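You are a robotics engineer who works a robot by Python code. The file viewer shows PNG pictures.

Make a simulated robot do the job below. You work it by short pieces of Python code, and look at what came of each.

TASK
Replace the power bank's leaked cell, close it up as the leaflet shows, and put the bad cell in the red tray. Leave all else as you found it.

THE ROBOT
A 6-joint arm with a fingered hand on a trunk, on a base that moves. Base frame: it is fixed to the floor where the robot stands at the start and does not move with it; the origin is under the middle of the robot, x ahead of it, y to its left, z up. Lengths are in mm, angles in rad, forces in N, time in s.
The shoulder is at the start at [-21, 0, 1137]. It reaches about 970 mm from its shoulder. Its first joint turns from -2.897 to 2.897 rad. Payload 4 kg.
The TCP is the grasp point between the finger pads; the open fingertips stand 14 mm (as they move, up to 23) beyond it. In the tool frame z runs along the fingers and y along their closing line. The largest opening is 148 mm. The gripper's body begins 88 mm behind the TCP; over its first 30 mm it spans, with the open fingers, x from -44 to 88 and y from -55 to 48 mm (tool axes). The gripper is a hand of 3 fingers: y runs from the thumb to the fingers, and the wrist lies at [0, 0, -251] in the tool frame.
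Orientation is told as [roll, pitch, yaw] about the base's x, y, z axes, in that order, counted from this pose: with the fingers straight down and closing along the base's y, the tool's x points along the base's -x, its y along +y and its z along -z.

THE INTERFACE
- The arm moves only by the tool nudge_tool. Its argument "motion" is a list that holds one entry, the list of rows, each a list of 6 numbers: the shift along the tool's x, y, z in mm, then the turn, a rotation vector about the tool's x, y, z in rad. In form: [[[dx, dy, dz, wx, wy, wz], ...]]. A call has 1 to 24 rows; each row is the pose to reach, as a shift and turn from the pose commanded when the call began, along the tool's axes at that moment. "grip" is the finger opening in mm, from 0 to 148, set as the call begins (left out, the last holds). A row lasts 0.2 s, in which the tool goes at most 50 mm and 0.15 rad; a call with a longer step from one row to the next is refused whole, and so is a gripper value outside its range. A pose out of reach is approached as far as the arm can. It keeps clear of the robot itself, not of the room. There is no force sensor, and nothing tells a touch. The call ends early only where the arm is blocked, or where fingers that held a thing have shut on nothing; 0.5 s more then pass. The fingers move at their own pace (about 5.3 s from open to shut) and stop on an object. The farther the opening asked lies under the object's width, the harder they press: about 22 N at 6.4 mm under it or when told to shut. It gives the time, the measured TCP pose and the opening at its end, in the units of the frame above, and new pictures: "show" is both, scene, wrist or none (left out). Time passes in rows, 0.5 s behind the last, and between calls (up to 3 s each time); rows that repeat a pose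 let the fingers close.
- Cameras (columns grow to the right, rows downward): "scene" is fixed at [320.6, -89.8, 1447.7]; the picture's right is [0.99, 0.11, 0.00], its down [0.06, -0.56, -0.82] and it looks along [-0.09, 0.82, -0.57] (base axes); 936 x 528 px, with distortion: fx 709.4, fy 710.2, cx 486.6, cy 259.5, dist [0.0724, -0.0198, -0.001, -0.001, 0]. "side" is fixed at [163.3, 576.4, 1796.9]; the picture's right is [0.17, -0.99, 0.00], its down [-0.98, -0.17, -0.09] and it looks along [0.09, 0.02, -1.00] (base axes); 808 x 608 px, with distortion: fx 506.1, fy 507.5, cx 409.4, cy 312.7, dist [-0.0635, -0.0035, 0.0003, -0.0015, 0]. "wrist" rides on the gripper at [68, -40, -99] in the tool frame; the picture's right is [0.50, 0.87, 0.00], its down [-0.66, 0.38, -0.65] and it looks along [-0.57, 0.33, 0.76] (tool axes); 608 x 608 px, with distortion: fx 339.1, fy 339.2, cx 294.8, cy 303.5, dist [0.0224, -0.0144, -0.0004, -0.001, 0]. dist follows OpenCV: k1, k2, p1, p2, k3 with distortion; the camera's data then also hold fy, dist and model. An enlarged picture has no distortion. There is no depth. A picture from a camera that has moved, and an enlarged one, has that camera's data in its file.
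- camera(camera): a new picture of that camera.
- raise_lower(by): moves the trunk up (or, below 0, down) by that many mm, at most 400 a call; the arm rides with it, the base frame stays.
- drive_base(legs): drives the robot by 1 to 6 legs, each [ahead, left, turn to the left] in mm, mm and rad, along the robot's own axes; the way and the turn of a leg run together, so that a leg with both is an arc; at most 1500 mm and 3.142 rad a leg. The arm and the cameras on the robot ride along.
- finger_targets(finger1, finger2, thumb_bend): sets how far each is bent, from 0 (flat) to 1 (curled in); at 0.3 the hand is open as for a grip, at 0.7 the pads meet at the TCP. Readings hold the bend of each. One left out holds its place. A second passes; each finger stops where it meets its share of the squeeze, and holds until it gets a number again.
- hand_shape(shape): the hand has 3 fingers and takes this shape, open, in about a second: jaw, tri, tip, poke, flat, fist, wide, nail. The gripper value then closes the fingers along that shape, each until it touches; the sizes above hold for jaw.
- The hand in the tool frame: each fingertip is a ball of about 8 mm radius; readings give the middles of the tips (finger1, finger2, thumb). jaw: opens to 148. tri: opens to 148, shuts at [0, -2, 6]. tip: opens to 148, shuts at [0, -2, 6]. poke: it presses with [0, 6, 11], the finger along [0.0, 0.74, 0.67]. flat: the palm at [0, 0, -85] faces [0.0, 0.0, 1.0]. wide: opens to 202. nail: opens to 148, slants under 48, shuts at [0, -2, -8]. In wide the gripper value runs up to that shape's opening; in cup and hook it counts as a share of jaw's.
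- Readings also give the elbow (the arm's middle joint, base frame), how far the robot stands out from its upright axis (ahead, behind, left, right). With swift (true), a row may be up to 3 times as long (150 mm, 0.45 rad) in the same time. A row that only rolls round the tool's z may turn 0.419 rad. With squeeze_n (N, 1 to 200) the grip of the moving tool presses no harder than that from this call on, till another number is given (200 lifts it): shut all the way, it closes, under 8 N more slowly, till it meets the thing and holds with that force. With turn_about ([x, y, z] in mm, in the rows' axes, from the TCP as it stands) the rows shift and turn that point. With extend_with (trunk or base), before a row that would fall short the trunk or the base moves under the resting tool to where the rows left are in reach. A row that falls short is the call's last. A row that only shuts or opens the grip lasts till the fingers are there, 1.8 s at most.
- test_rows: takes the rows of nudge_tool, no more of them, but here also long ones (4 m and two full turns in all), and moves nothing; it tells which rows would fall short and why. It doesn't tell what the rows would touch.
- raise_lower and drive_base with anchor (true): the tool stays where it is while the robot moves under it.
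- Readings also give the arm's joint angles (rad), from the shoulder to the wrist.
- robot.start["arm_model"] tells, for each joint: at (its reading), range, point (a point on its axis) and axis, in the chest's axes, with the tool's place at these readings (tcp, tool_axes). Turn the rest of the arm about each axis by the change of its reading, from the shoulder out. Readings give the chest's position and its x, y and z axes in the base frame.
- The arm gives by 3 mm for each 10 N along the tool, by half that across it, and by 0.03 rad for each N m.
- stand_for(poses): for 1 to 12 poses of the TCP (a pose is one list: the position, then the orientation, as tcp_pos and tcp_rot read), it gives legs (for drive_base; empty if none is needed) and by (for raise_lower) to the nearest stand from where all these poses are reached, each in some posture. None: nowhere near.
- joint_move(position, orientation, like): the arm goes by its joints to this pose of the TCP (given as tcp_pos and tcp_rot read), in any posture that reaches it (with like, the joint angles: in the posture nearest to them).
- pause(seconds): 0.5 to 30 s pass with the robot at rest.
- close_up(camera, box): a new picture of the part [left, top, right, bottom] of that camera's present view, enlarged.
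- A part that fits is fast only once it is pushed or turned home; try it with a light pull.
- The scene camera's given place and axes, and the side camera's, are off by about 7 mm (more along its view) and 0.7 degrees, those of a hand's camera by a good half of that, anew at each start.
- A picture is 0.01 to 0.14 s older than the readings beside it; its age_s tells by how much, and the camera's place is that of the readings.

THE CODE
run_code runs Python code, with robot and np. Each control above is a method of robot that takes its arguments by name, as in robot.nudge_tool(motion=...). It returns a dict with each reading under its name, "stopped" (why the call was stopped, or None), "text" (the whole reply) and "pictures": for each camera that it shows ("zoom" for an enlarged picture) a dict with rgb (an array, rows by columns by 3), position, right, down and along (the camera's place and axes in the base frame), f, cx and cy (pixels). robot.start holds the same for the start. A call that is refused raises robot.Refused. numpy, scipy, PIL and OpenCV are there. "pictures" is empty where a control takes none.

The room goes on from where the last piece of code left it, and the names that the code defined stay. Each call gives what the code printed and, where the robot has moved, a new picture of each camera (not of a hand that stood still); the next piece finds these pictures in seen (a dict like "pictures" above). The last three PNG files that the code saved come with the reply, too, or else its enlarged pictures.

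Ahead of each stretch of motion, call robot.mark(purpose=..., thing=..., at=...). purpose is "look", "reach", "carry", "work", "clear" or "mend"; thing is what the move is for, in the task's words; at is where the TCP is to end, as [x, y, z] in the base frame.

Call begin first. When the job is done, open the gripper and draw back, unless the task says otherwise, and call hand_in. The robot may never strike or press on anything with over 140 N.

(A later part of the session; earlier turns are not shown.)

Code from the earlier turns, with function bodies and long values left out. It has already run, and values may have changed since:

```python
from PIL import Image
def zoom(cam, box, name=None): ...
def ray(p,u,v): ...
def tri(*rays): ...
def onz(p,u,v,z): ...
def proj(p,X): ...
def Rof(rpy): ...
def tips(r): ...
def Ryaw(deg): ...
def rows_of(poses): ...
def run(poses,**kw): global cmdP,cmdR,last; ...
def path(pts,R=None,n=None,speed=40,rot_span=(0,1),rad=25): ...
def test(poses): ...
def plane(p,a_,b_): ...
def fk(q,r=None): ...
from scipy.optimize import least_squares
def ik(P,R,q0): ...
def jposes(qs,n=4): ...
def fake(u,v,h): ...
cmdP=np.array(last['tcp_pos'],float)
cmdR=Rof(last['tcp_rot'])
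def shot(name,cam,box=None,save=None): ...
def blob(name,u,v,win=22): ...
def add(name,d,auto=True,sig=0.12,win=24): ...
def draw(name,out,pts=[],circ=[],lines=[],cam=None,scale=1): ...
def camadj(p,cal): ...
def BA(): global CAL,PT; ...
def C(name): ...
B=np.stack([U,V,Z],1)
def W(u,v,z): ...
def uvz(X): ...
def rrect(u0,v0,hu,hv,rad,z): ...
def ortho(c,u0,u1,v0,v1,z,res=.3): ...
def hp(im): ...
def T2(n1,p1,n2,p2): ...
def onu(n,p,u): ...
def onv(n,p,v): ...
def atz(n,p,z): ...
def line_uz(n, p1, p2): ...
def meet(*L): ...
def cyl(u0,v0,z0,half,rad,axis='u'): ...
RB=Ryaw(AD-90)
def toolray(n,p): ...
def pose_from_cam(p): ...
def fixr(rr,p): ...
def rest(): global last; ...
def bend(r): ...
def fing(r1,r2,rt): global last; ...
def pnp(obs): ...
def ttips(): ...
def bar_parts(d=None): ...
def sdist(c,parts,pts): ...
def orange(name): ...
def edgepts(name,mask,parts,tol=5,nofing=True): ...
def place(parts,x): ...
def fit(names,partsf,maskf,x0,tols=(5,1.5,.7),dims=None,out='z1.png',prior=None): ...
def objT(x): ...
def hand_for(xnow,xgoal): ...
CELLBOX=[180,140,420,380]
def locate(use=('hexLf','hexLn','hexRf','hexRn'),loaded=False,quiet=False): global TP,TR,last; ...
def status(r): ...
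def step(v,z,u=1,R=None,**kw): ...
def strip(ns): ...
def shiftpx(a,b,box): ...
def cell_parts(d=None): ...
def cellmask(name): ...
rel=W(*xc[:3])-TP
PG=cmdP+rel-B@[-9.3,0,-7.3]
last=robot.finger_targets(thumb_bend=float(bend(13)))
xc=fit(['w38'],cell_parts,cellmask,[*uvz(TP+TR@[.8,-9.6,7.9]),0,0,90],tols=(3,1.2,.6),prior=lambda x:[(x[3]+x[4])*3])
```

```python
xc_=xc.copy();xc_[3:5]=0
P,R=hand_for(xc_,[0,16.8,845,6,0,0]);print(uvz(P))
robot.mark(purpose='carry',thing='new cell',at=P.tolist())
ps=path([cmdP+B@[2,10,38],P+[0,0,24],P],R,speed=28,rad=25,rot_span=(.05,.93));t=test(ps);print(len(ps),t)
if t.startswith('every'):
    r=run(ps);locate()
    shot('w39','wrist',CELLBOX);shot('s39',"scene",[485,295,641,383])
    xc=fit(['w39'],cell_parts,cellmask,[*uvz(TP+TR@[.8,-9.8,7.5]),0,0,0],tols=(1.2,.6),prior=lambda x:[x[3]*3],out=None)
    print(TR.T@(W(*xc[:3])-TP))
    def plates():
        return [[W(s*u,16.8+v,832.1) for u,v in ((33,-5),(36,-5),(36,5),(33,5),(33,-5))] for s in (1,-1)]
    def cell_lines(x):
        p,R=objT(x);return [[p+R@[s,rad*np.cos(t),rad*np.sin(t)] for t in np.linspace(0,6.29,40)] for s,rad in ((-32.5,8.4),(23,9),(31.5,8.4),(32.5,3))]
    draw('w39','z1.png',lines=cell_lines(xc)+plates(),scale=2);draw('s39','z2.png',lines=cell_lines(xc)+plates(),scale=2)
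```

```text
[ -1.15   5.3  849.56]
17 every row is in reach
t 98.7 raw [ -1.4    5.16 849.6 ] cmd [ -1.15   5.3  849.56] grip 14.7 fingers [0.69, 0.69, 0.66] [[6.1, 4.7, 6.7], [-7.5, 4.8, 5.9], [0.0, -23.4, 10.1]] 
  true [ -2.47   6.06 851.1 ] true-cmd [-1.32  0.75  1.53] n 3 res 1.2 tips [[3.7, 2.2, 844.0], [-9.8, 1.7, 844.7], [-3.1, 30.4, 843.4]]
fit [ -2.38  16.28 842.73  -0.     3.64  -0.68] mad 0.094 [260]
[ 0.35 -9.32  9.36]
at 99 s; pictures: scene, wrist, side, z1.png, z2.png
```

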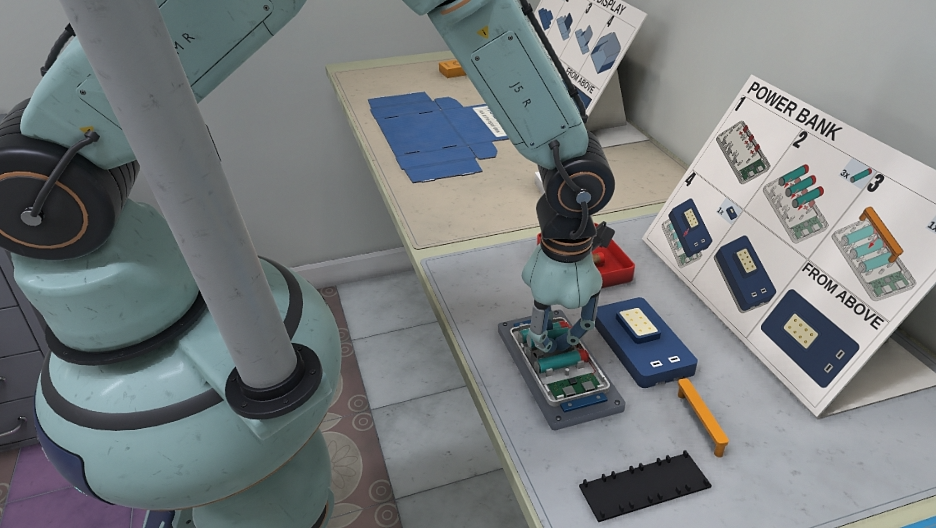

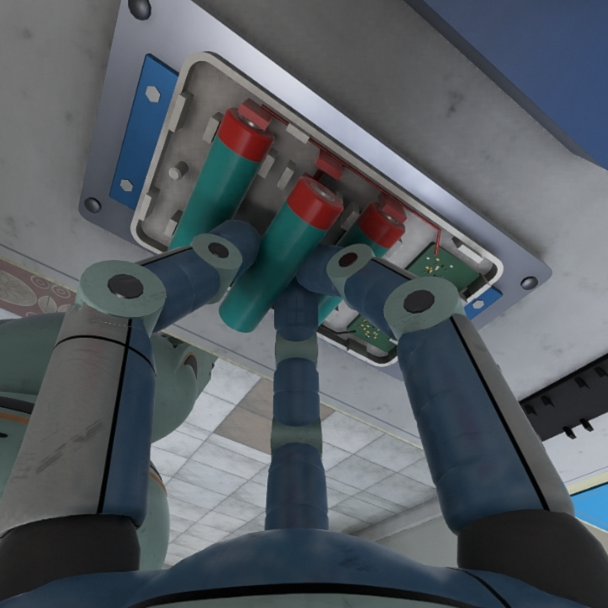

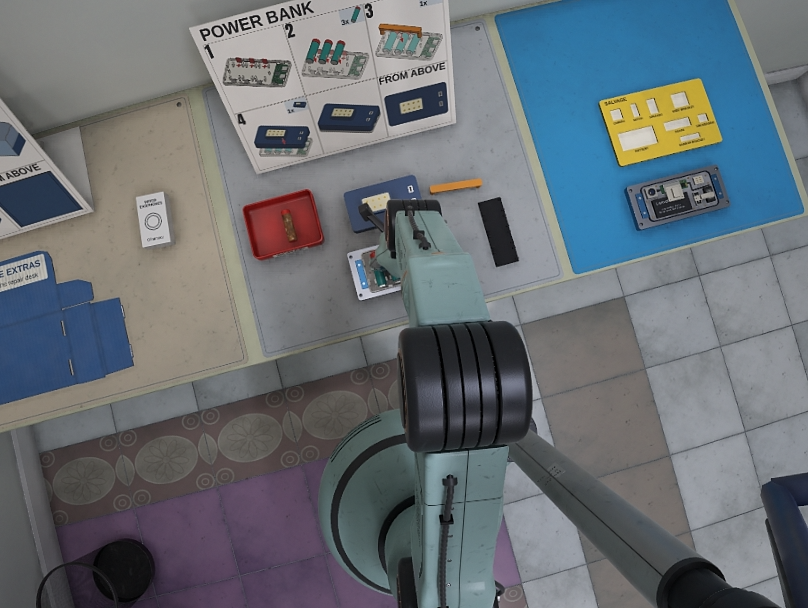

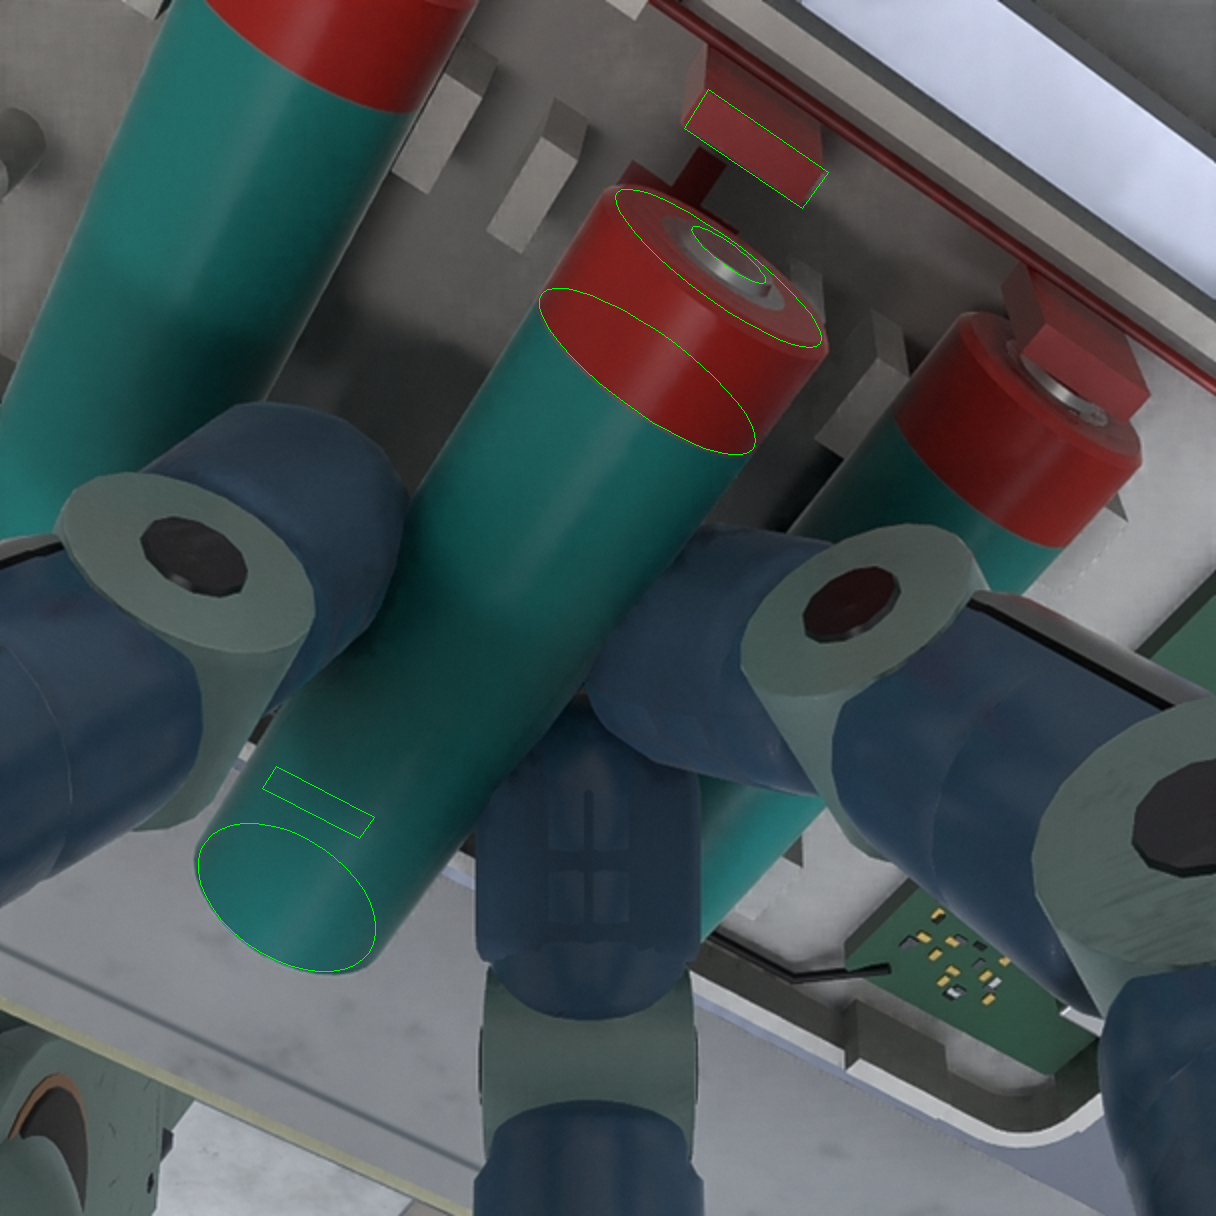

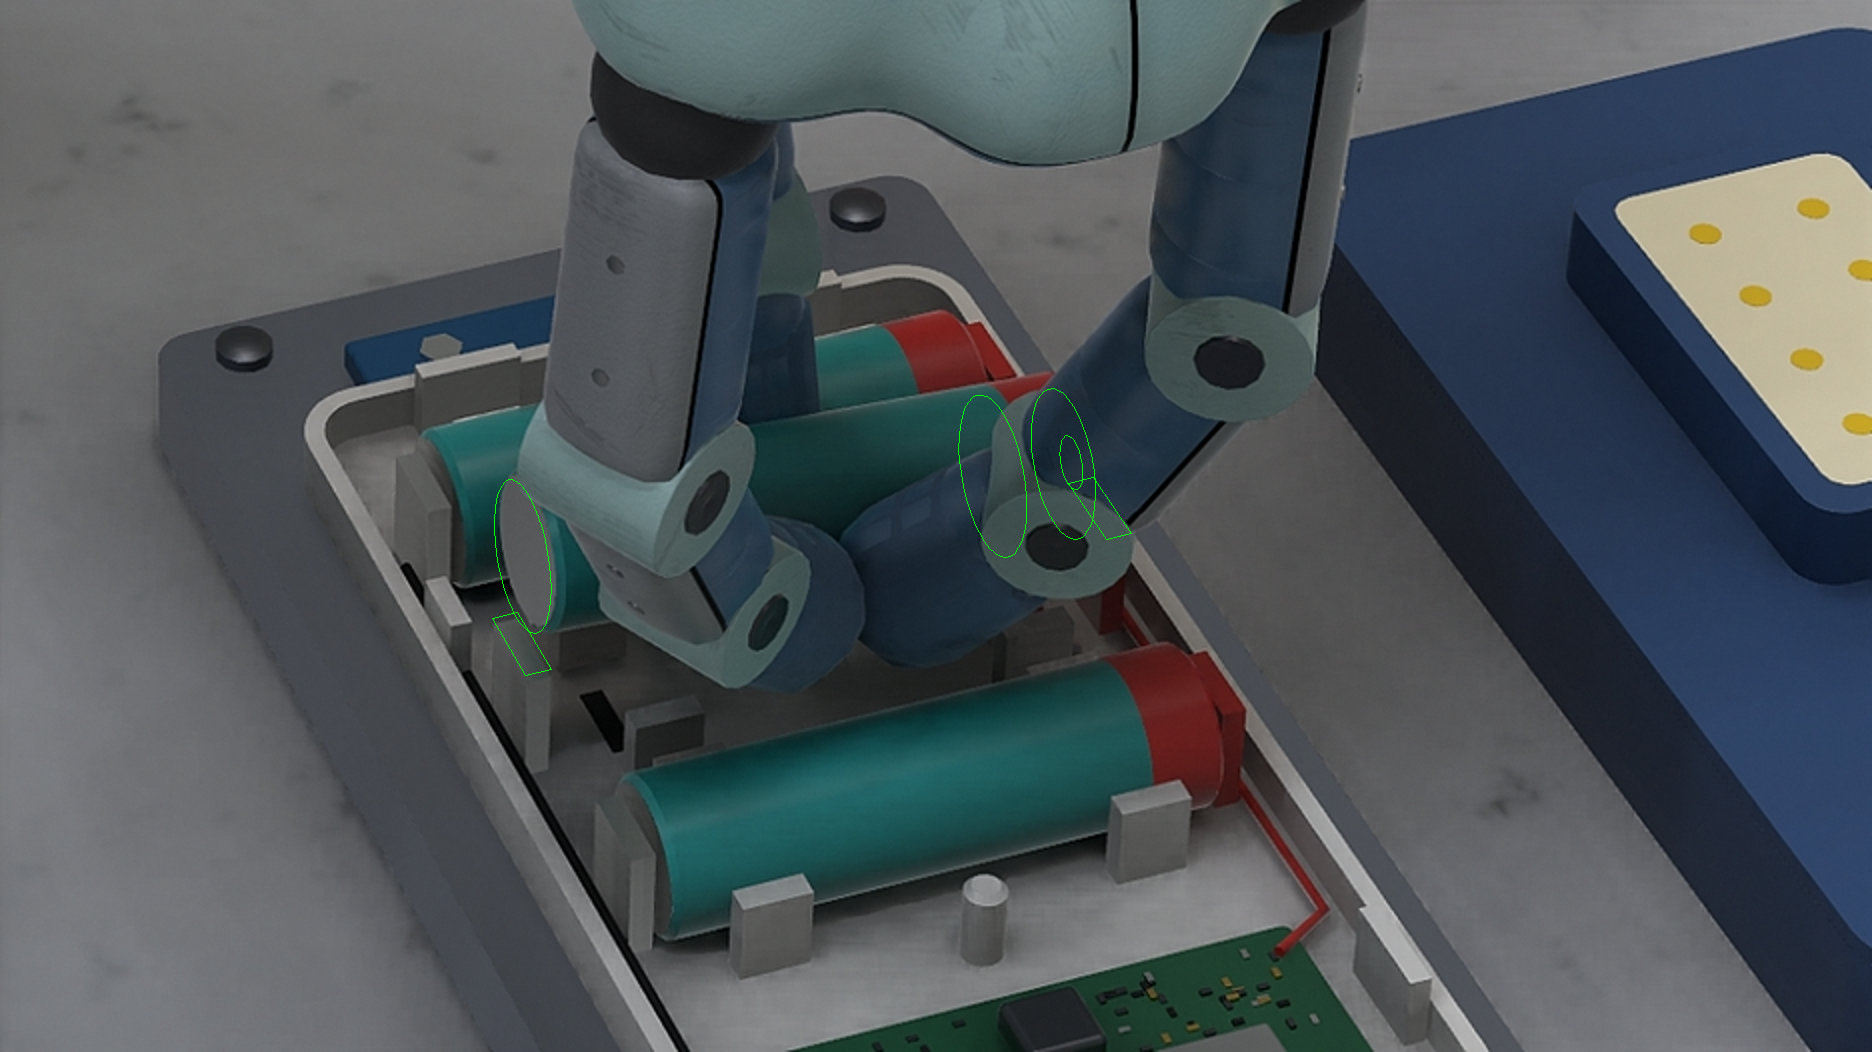

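```python
def cellfit(wn,sn,nub,endc,sedge,x0):
    cw,cs=C(wn),C(sn);_,pw,scw=edgepts(wn,cellmask(wn),place(cell_parts(),x0),.5);scs=cs['f']/940
    def f(x):
        p,R=objT(x);P=place(cell_parts(),x)
        return np.r_[sdist(cw,P,pw)/scw*.25,(proj(cw,p+R@[32.5,0,0])-nub)/scw,(proj(cs,p+R@[-32.5,0,0])-endc)/scs*2,sdist(cs,P,np.array(sedge))/scs*2,x[3]]
    s=least_squares(f,x0);print('cell',s.x,s.fun[len(pw):]);return s.x
xc=cellfit('w39','s39',np.array([729,256])/2,np.array([527,556])/2,np.array([(760,424),(900,400),(1040,375),(590,624)])/2,xc)
print(TR.T@(W(*xc[:3])-TP))
a_=draw('w39',None,lines=cell_lines(xc)+plates(),scale=2).crop((150,50,900,1000));b_=draw('s39',None,lines=cell_lines(xc)+plates(),scale=3).crop((650,400,1750,1350))
Image.fromarray(np.hstack([a_,b_])).save('z1.png')
```

```text
cell [ -1.98  16.4  843.52  -0.01   2.73  -0.51] [ 0.03 -0.15 -0.37 -0.59  0.31 -0.04 -0.18 -0.52 -0.01]
[ 0.75 -9.5   8.59]
at 99 s; pictures: z1.png
```

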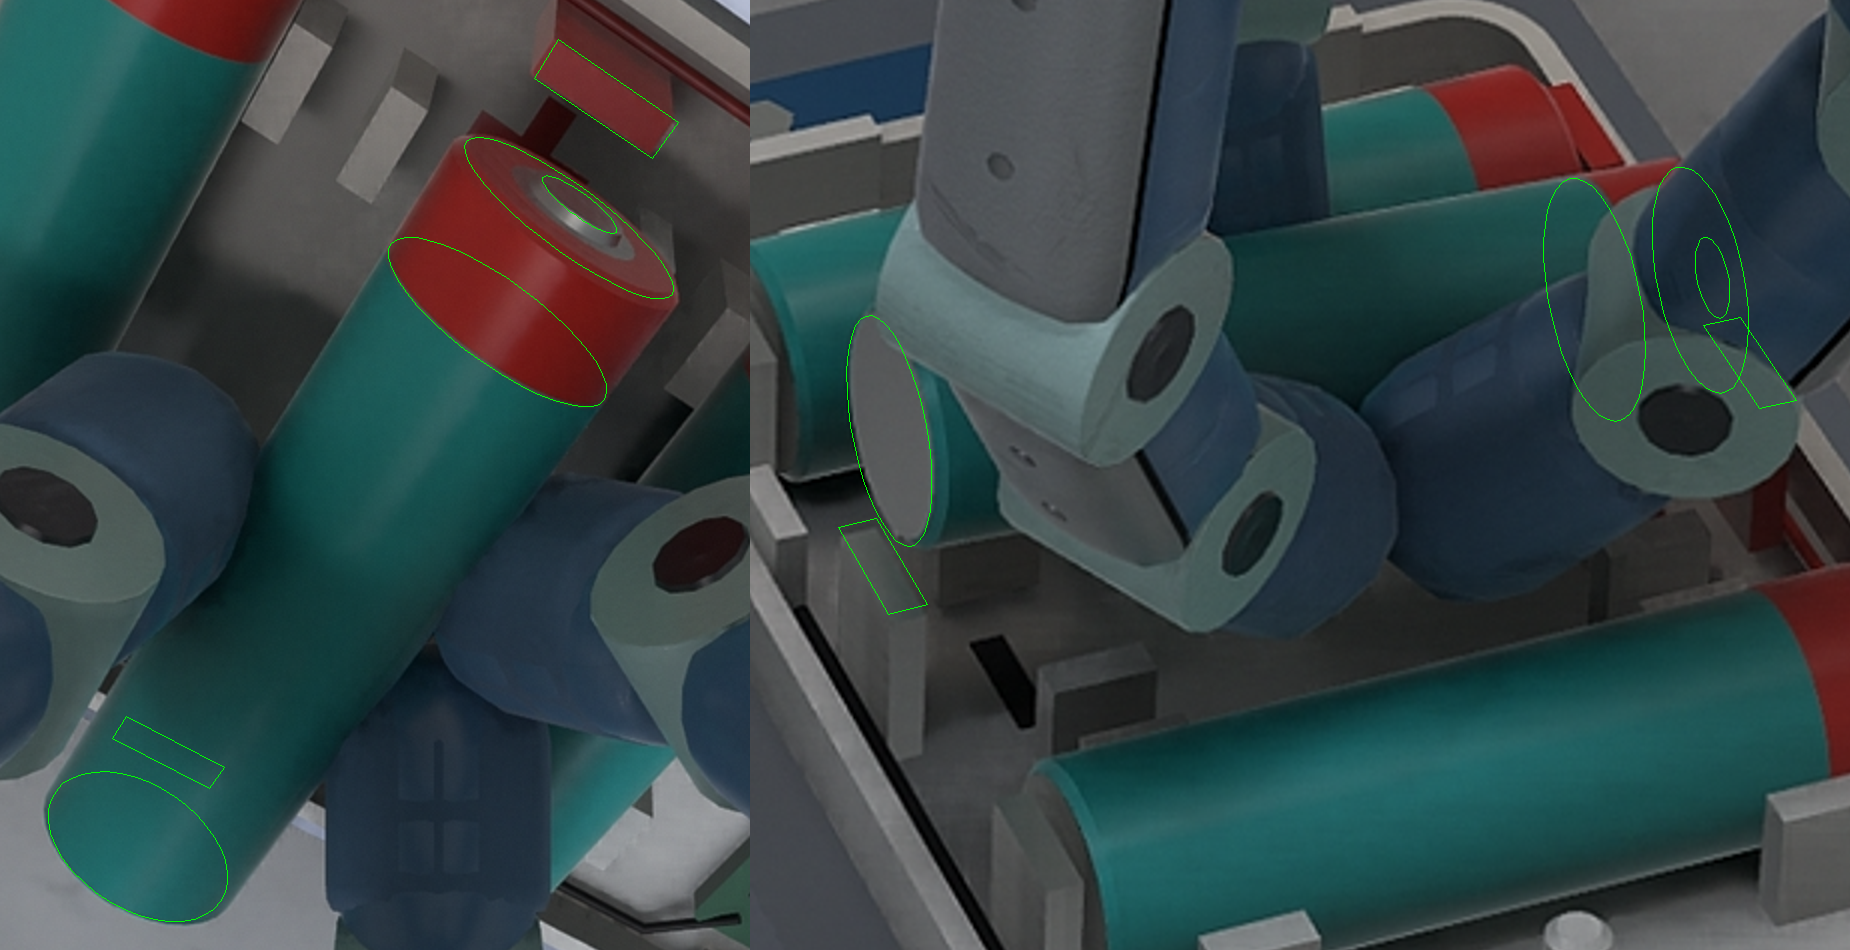

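```python
P,R=hand_for([-1.9,16.4,843.7,0,2,-.5],[0.1,16.8,837,0,0,0])
robot.mark(purpose='carry',thing='new cell',at=(P-[0,0,8]).tolist())
r=run([(P+[0,0,6],R),(P+[0,0,4.5],R),(P+[0,0,2],R),(P,R)])
locate()
shot('w40','wrist',CELLBOX);shot('s40',"scene",[485,295,641,383])
xc=np.array([*uvz(TP+TR@[.8,-9.5,8.4]),0,0,0]);print(xc)
a_=draw('w40',None,lines=cell_lines(xc)+plates(),scale=2).crop((150,50,900,1000));b_=draw('s40',None,lines=cell_lines(xc)+plates(),scale=3).crop((650,400,1750,1350))
Image.fromarray(np.hstack([a_,b_])).save('z1.png')
```

```text
t 99.8 raw [ -0.67   6.04 842.8 ] cmd [  0.74   5.71 842.89] grip 14.7 fingers [0.69, 0.69, 0.66] [[6.1, 4.7, 6.7], [-7.5, 4.8, 5.9], [0.0, -23.4, 10.1]] 
  true [ -0.38   6.17 844.4 ] true-cmd [-1.12  0.46  1.51] n 3 res 0.7 tips [[6.1, 2.4, 837.5], [-7.5, 1.8, 837.7], [-0.7, 30.5, 836.8]]
[  0.46  16.52 837.08   0.     0.     0.  ]
at 100 s; pictures: scene, wrist, side, z1.png
```

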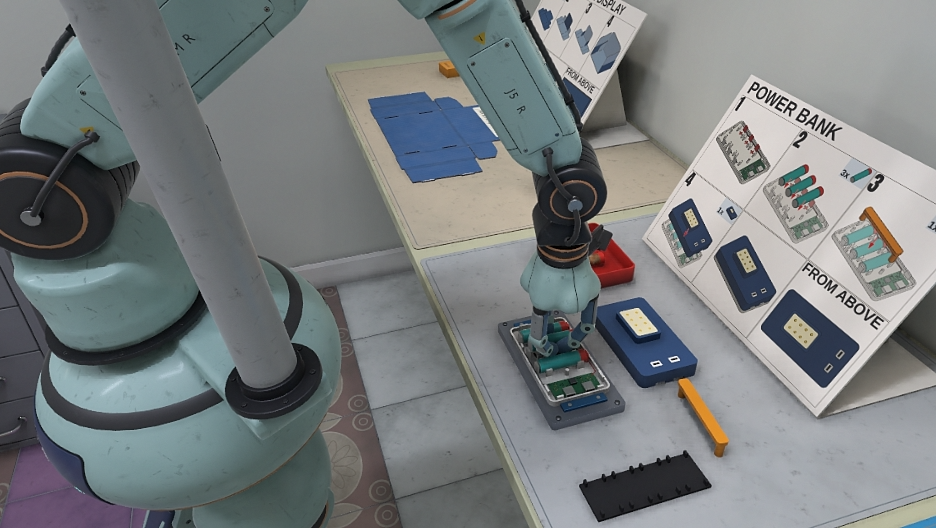

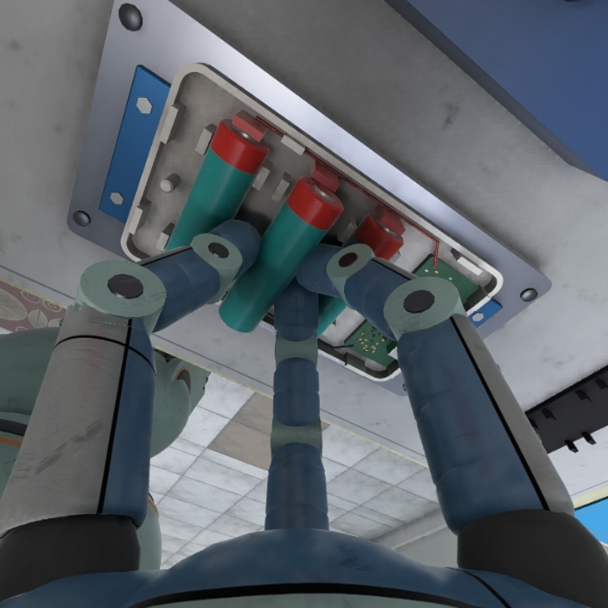

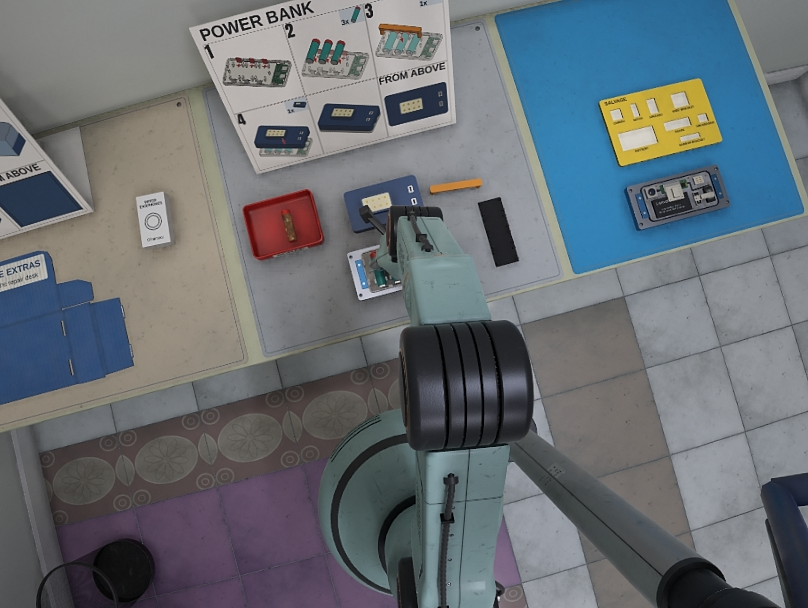

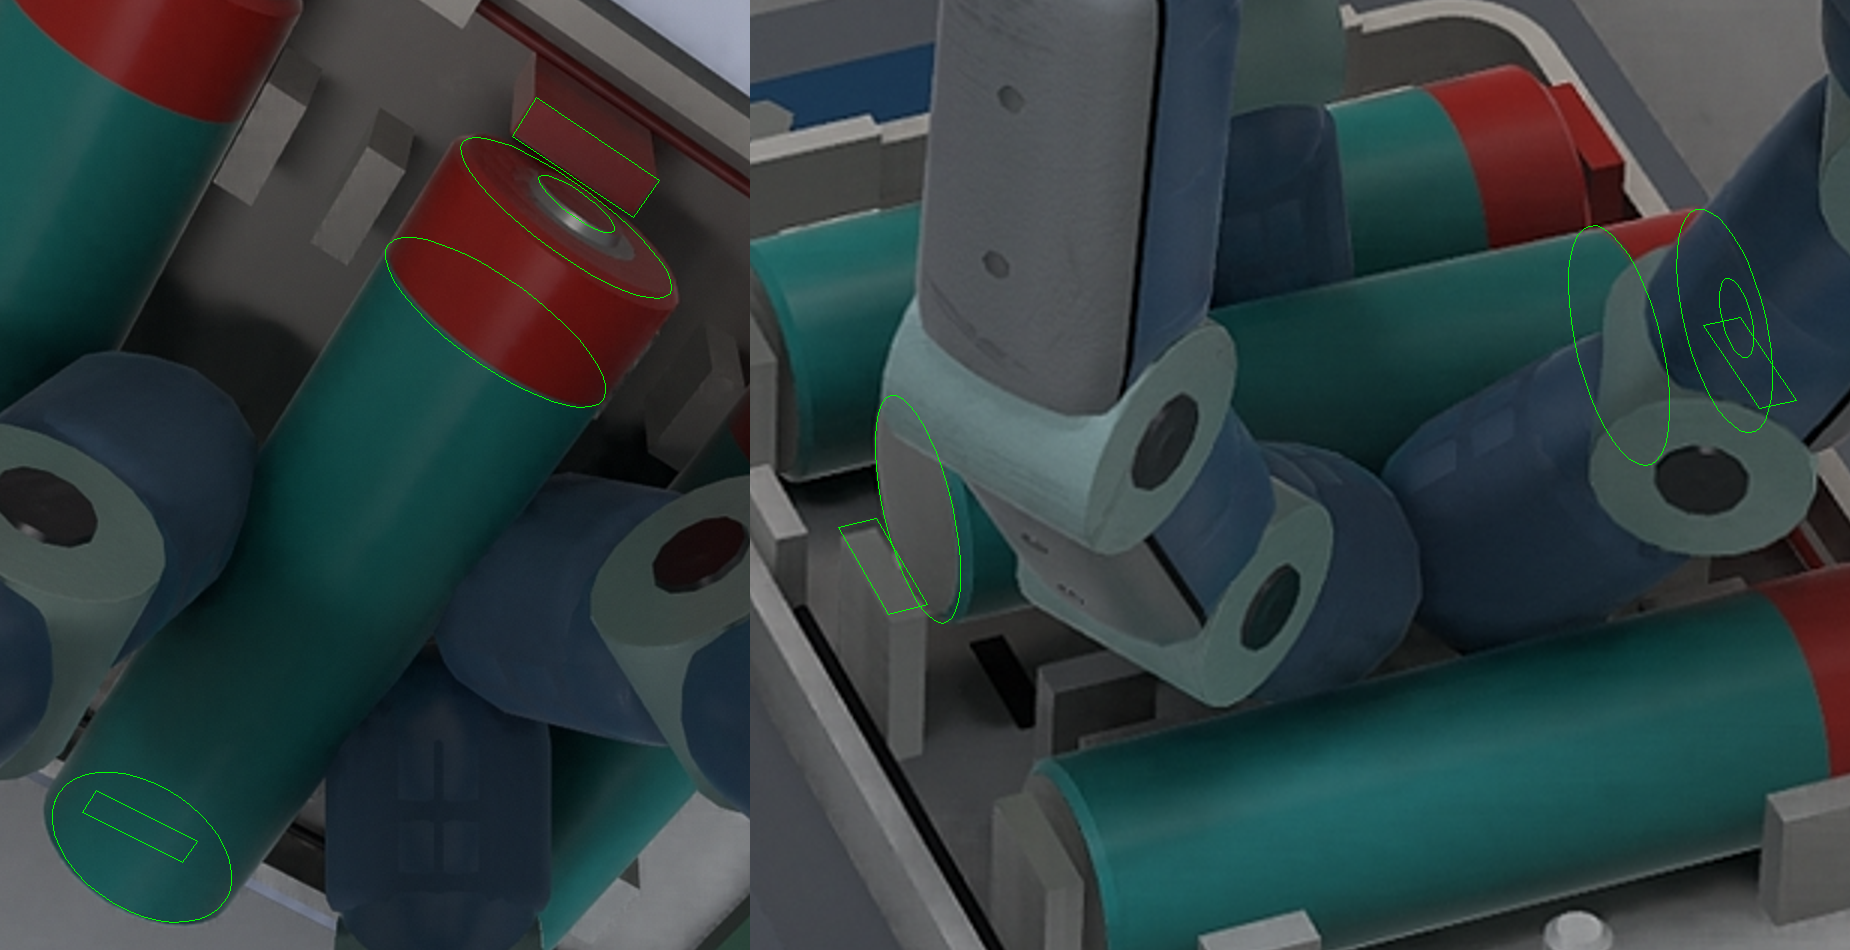

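```python
P=cmdP+B@[-.4,.2,0];R=cmdR
r=run([(P-[0,0,dz],R) for dz in (2,5,7.5,9)])
locate(loaded=True)
shot('w41','wrist',CELLBOX);shot('s41',"scene",[485,295,641,383])
robot.mark(purpose='clear',thing='new cell',at=cmdP.tolist())
last=robot.finger_targets(thumb_bend=float(bend(26)));status(last)
locate(loaded=True)
shot('w42','wrist',CELLBOX);shot('s42',"scene",[485,295,641,383])
strip(['w41','w42'])
```

```text
t 101.1 raw [ -1.61   7.57 838.6 ] cmd [  0.34   5.91 833.89] grip 16.0 fingers [0.68, 0.7, 0.66] [[9.9, 5.7, 4.9], [-6.2, 5.2, 6.1], [-0.3, -23.4, 9.9]] 
  true [ -1.35   7.4  839.03] true-cmd [-1.69  1.49  5.14] n 2 res 0.7 tips [[8.9, 2.4, 834.0], [-7.2, 2.7, 832.2], [-1.9, 31.7, 831.6]]
t 102.4 raw [ -0.29   5.42 838.  ] cmd [  0.34   5.91 833.89] grip 16.2 fingers [0.7, 0.7, 0.61] [[6.1, 4.6, 5.8], [-6.9, 3.3, 5.4], [-0.7, -26.7, 7.0]] 
  true [ -2.04   6.23 838.62] true-cmd [-2.38  0.32  4.73] n 2 res 5.9 tips [[4.4, 2.4, 832.6], [-8.6, 3.3, 832.7], [-3.3, 33.5, 834.4]]
at 103 s; pictures: scene, wrist, side, z1.png, z2.png
```

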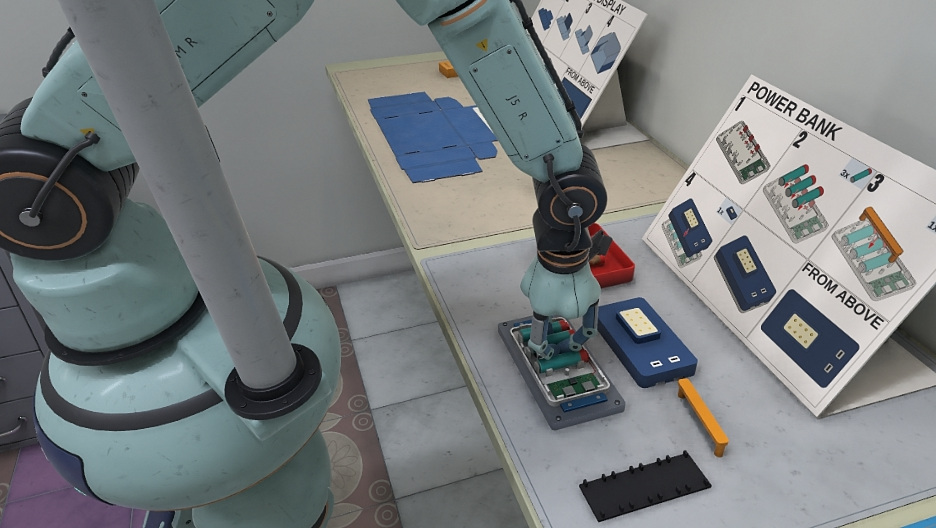

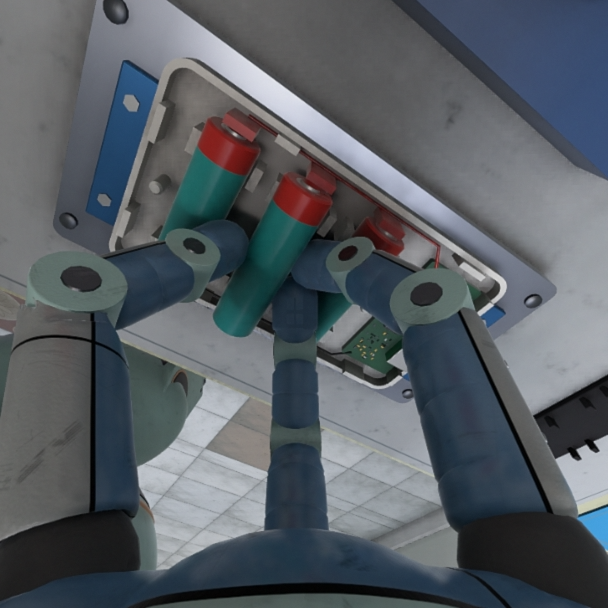

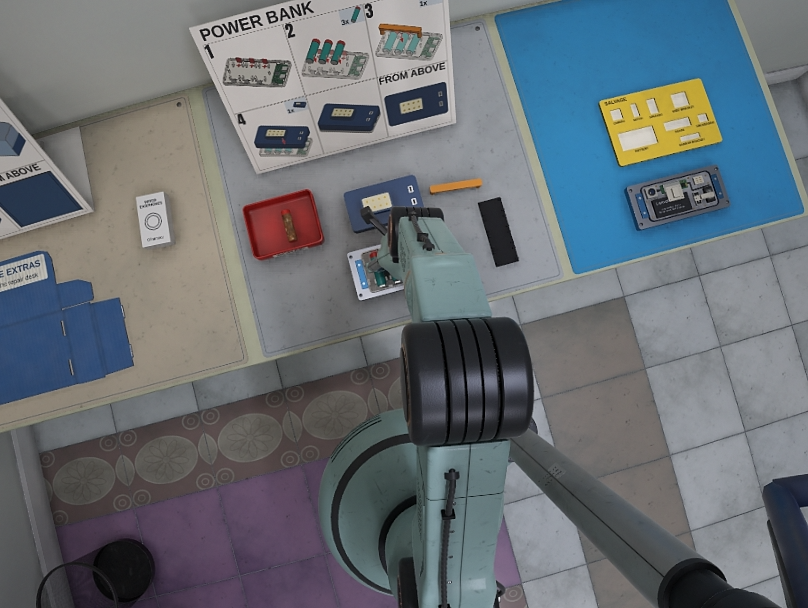

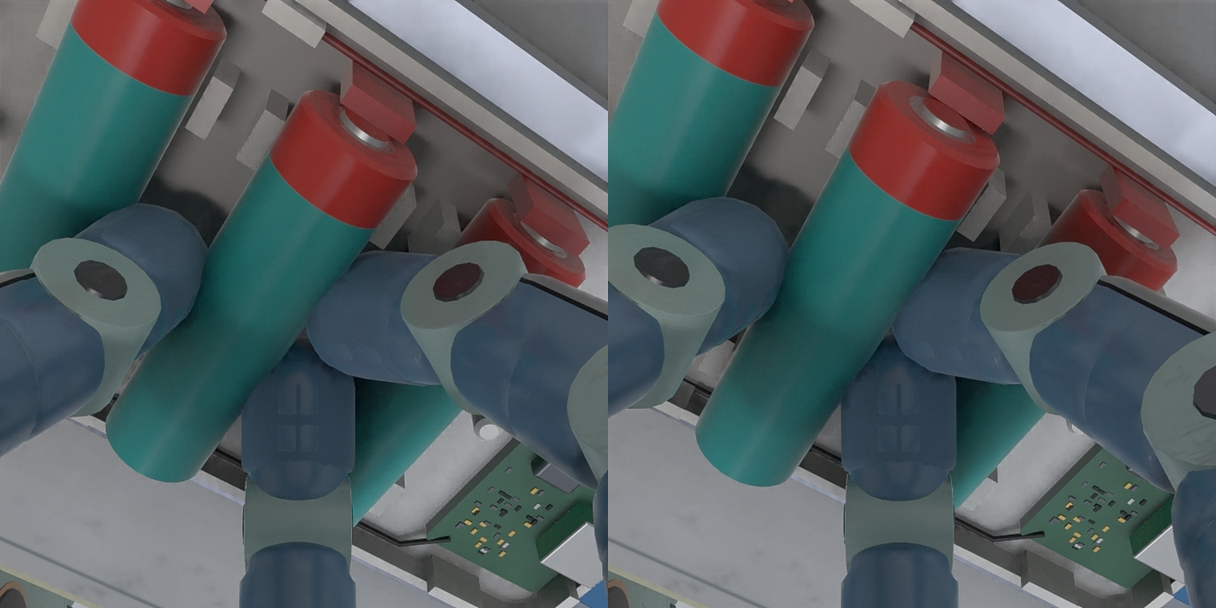

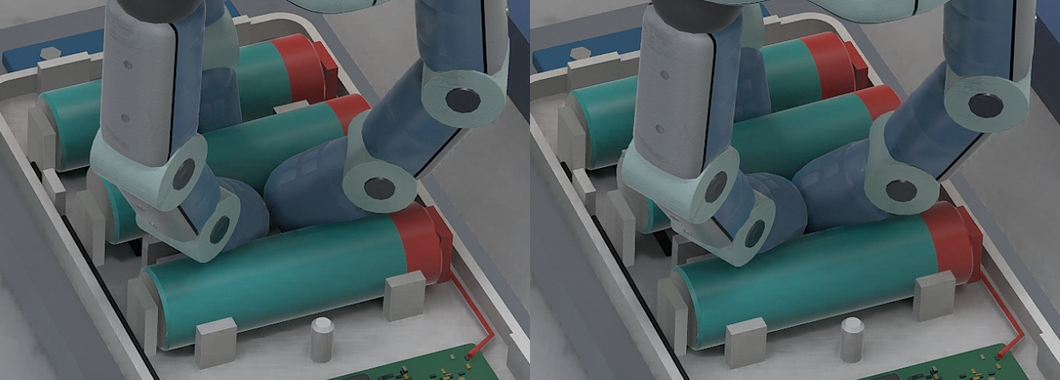

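```python
robot.mark(purpose='clear',thing='new cell',at=(cmdP+[0,0,5]).tolist())
r=run([(cmdP+B@[0,-.5,3],cmdR),(cmdP+B@[0,-1.2,5.5],cmdR)])
locate(('hexLf','hexLn'),loaded=True)
shot('w43','wrist',CELLBOX);shot('s43',"scene",[485,295,641,383])
strip(['w42','w43'])
```

```text
t 104.4 raw [  0.25   4.19 841.7 ] cmd [  0.34   4.71 839.39] grip 19.3 fingers [0.7, 0.71, 0.6] [[7.8, 3.1, 5.4], [-6.0, 2.6, 5.3], [0.1, -30.2, 7.5]] 
  true [ -0.66   3.62 842.58] true-cmd [-1.   -1.09  3.19] n 2 res 3.7 tips [[7.4, 1.4, 837.2], [-6.4, 1.4, 836.8], [-1.3, 34.4, 838.3]]
at 105 s; pictures: scene, wrist, side, z1.png, z2.png
```

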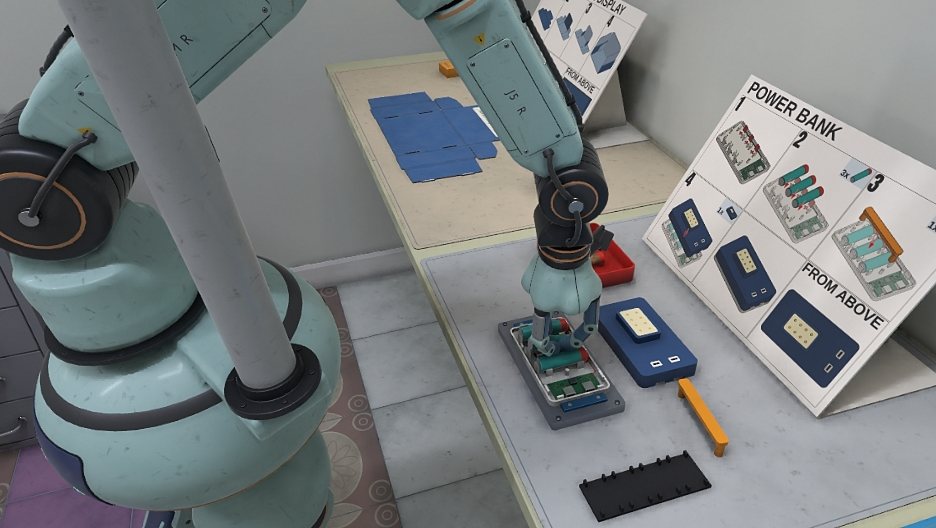

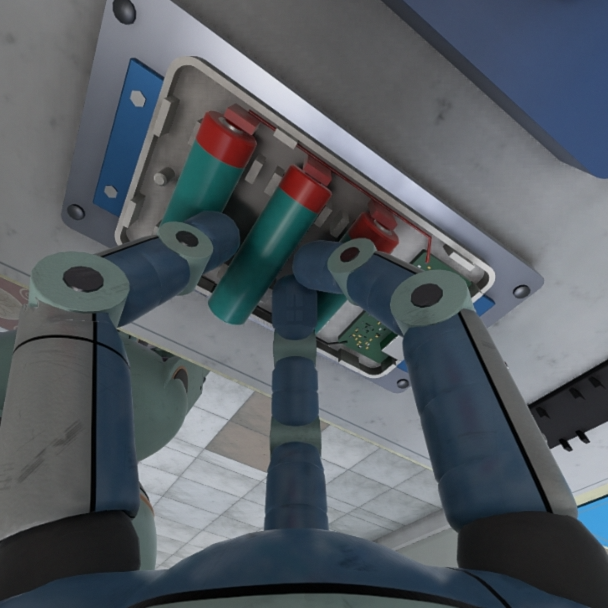

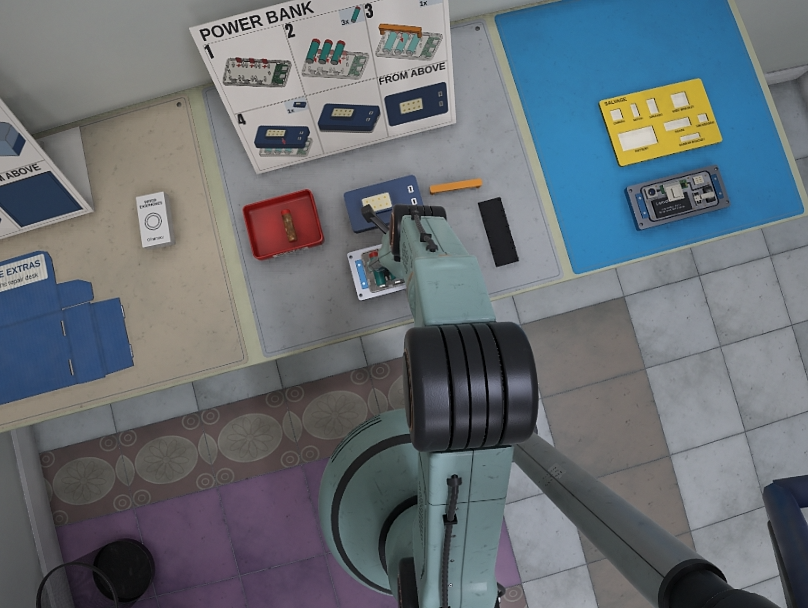

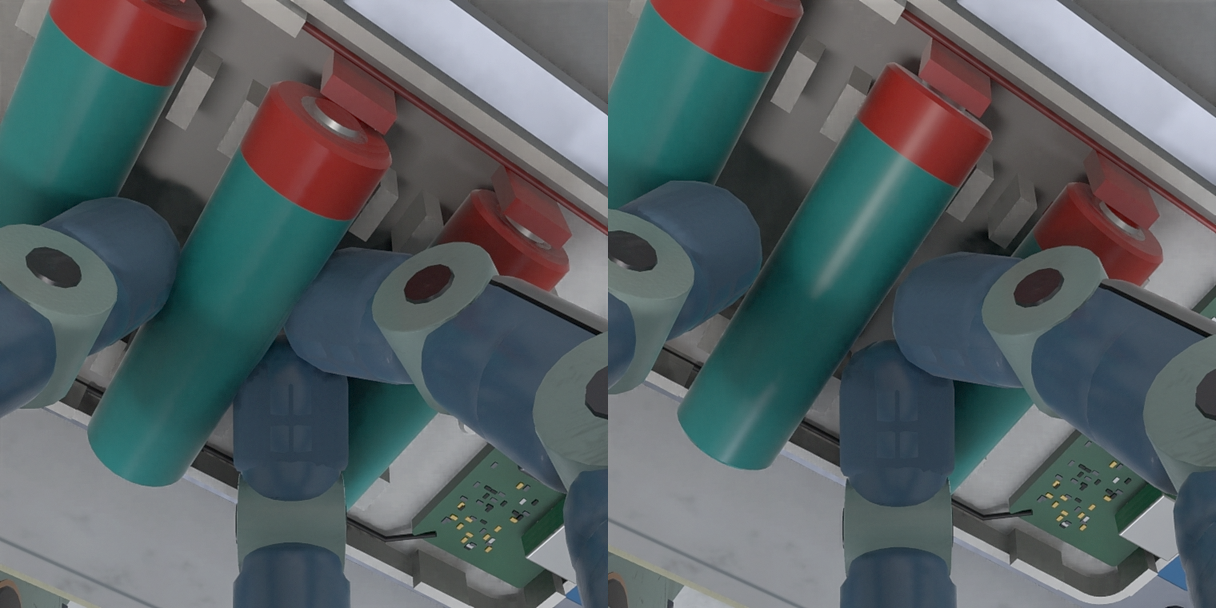

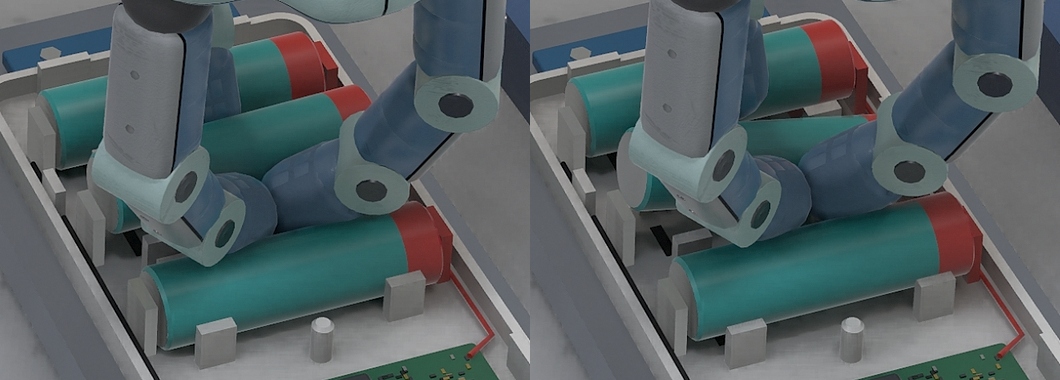

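```python
shot('s43z',"scene",[500,315,600,385],'z2.png');shot('d43','side',[345,225,445,300],'z3.png')
shot('w43b','wrist',[140,80,420,360])
xc=fit(['w43'],cell_parts,cellmask,[-1,16.8,832,0,10,0],tols=(3,1.2,.6),prior=lambda x:[x[3]*3],out=None)
draw('w43b','z1.png',lines=cell_lines(xc)+plates(),scale=2)
```

```text
fit [ -0.6   18.19 830.87   0.01  12.8   -1.59] mad 0.095 [361]
at 105 s; pictures: z2.png, z3.png, z1.png
```

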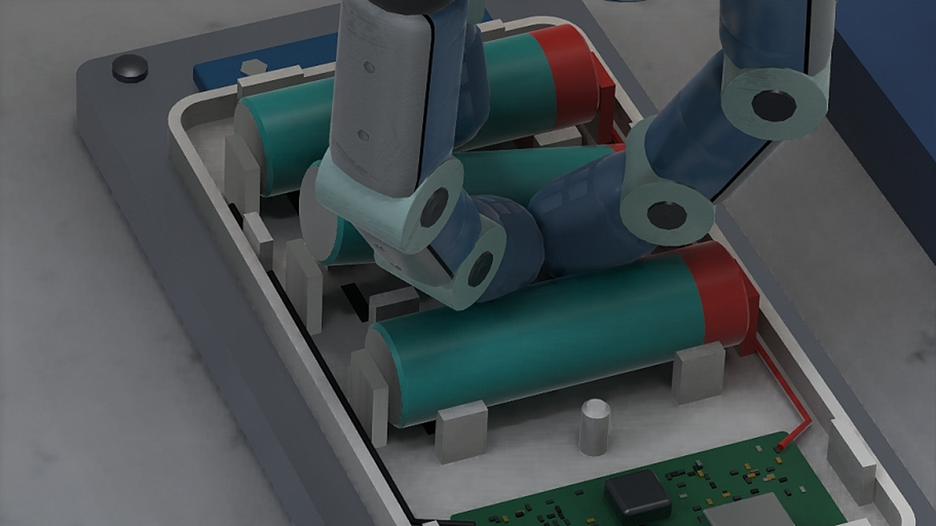

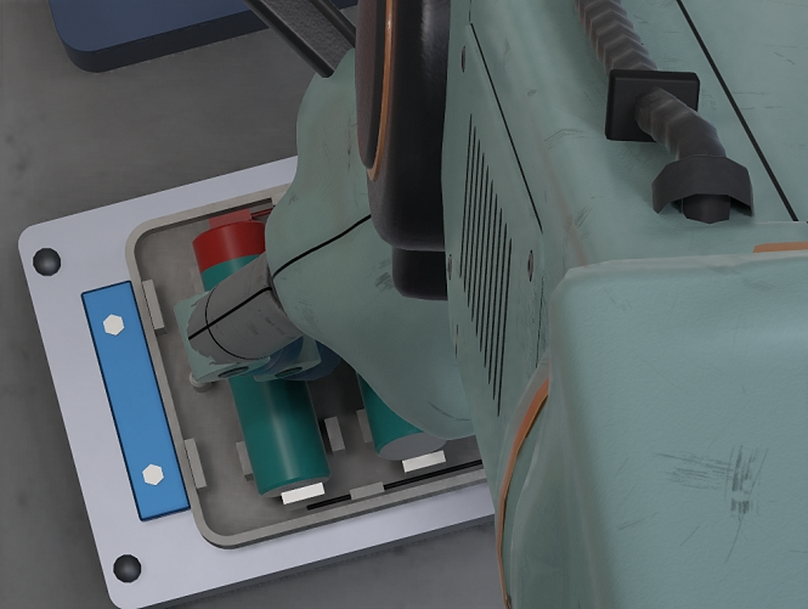

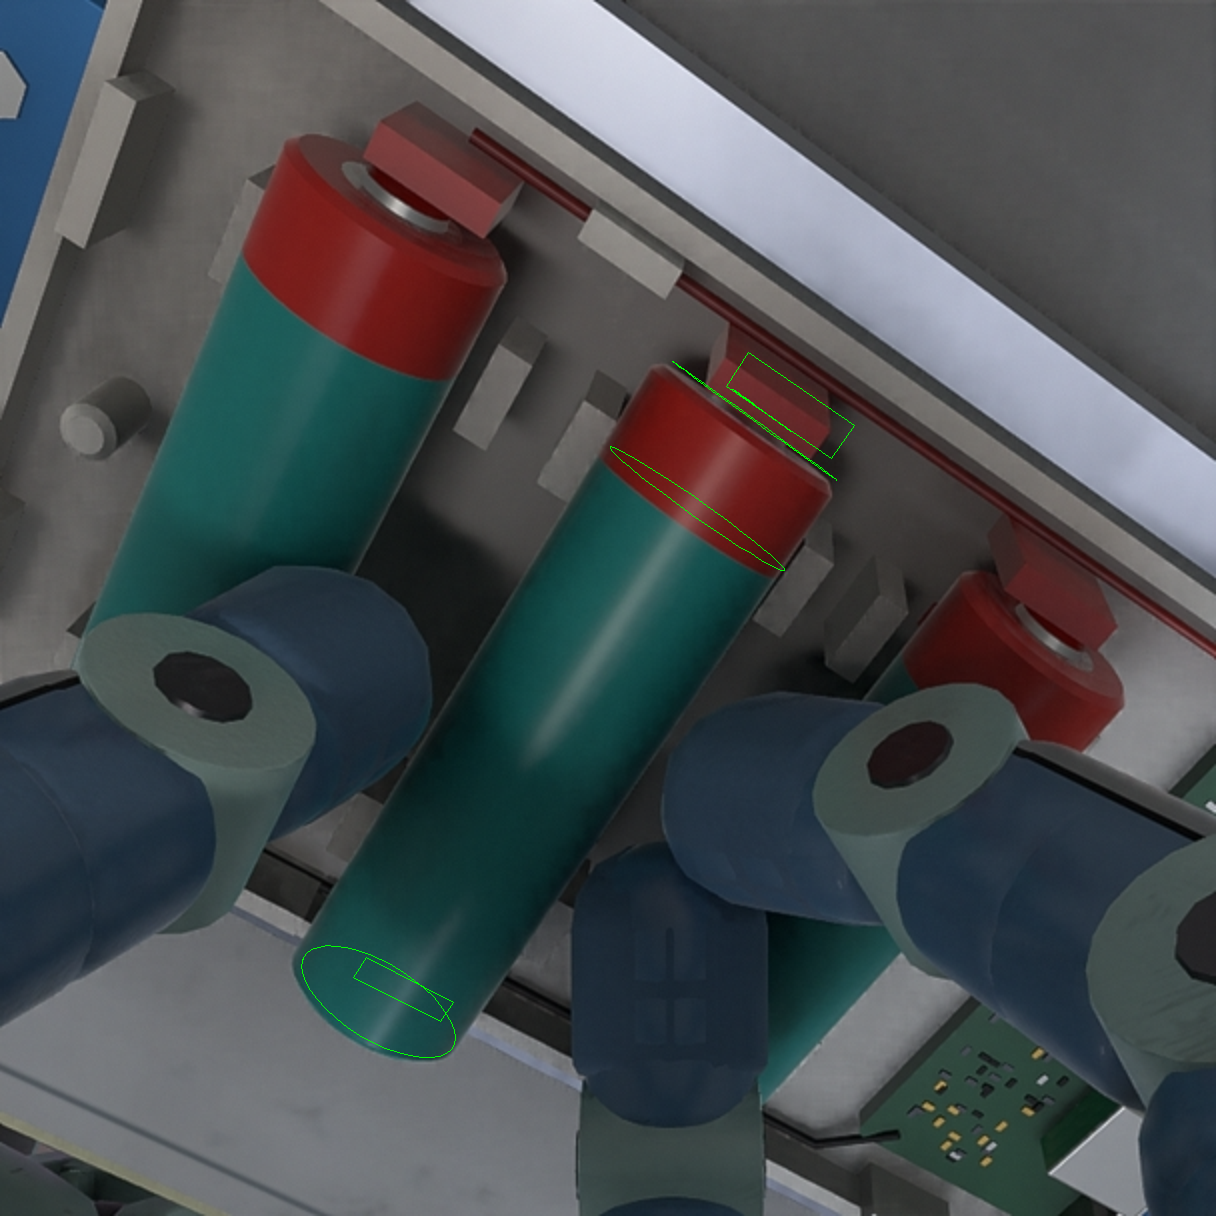

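```python
robot.mark(purpose='mend',thing='new cell',at=cmdP.tolist())
last=robot.finger_targets(thumb_bend=float(bend(24)));status(last)
locate(loaded=False)
shot('w44','wrist',[140,80,420,360]);shot('s44z',"scene",[500,315,600,385])
xc=fit(['w44'],cell_parts,cellmask,[-.6,17,832,0,12,-1],tols=(3,1.2,.6),prior=lambda x:[x[3]*3],out=None)
draw('w44','z1.png',lines=cell_lines(xc)+plates(),scale=2);draw('s44z','z2.png',lines=cell_lines(xc)+plates(),scale=2)
```

```text
t 106.5 raw [  0.5    4.73 840.  ] cmd [  0.34   4.71 839.39] grip 13.8 fingers [0.7, 0.69, 0.62] [[8.2, 2.6, 6.2], [-9.2, 2.7, 6.5], [-0.5, -25.6, 7.1]] 
  true [ -0.58   4.49 840.5 ] true-cmd [-0.92 -0.22  1.11] n 2 res 0.5 tips [[7.9, 2.8, 834.4], [-9.4, 2.2, 833.4], [-1.6, 30.7, 836.1]]
fit [ -1.2   17.35 826.69  -0.     0.4   -0.12] mad 0.115 [208]
at 107 s; pictures: scene, wrist, side, z1.png, z2.png
```

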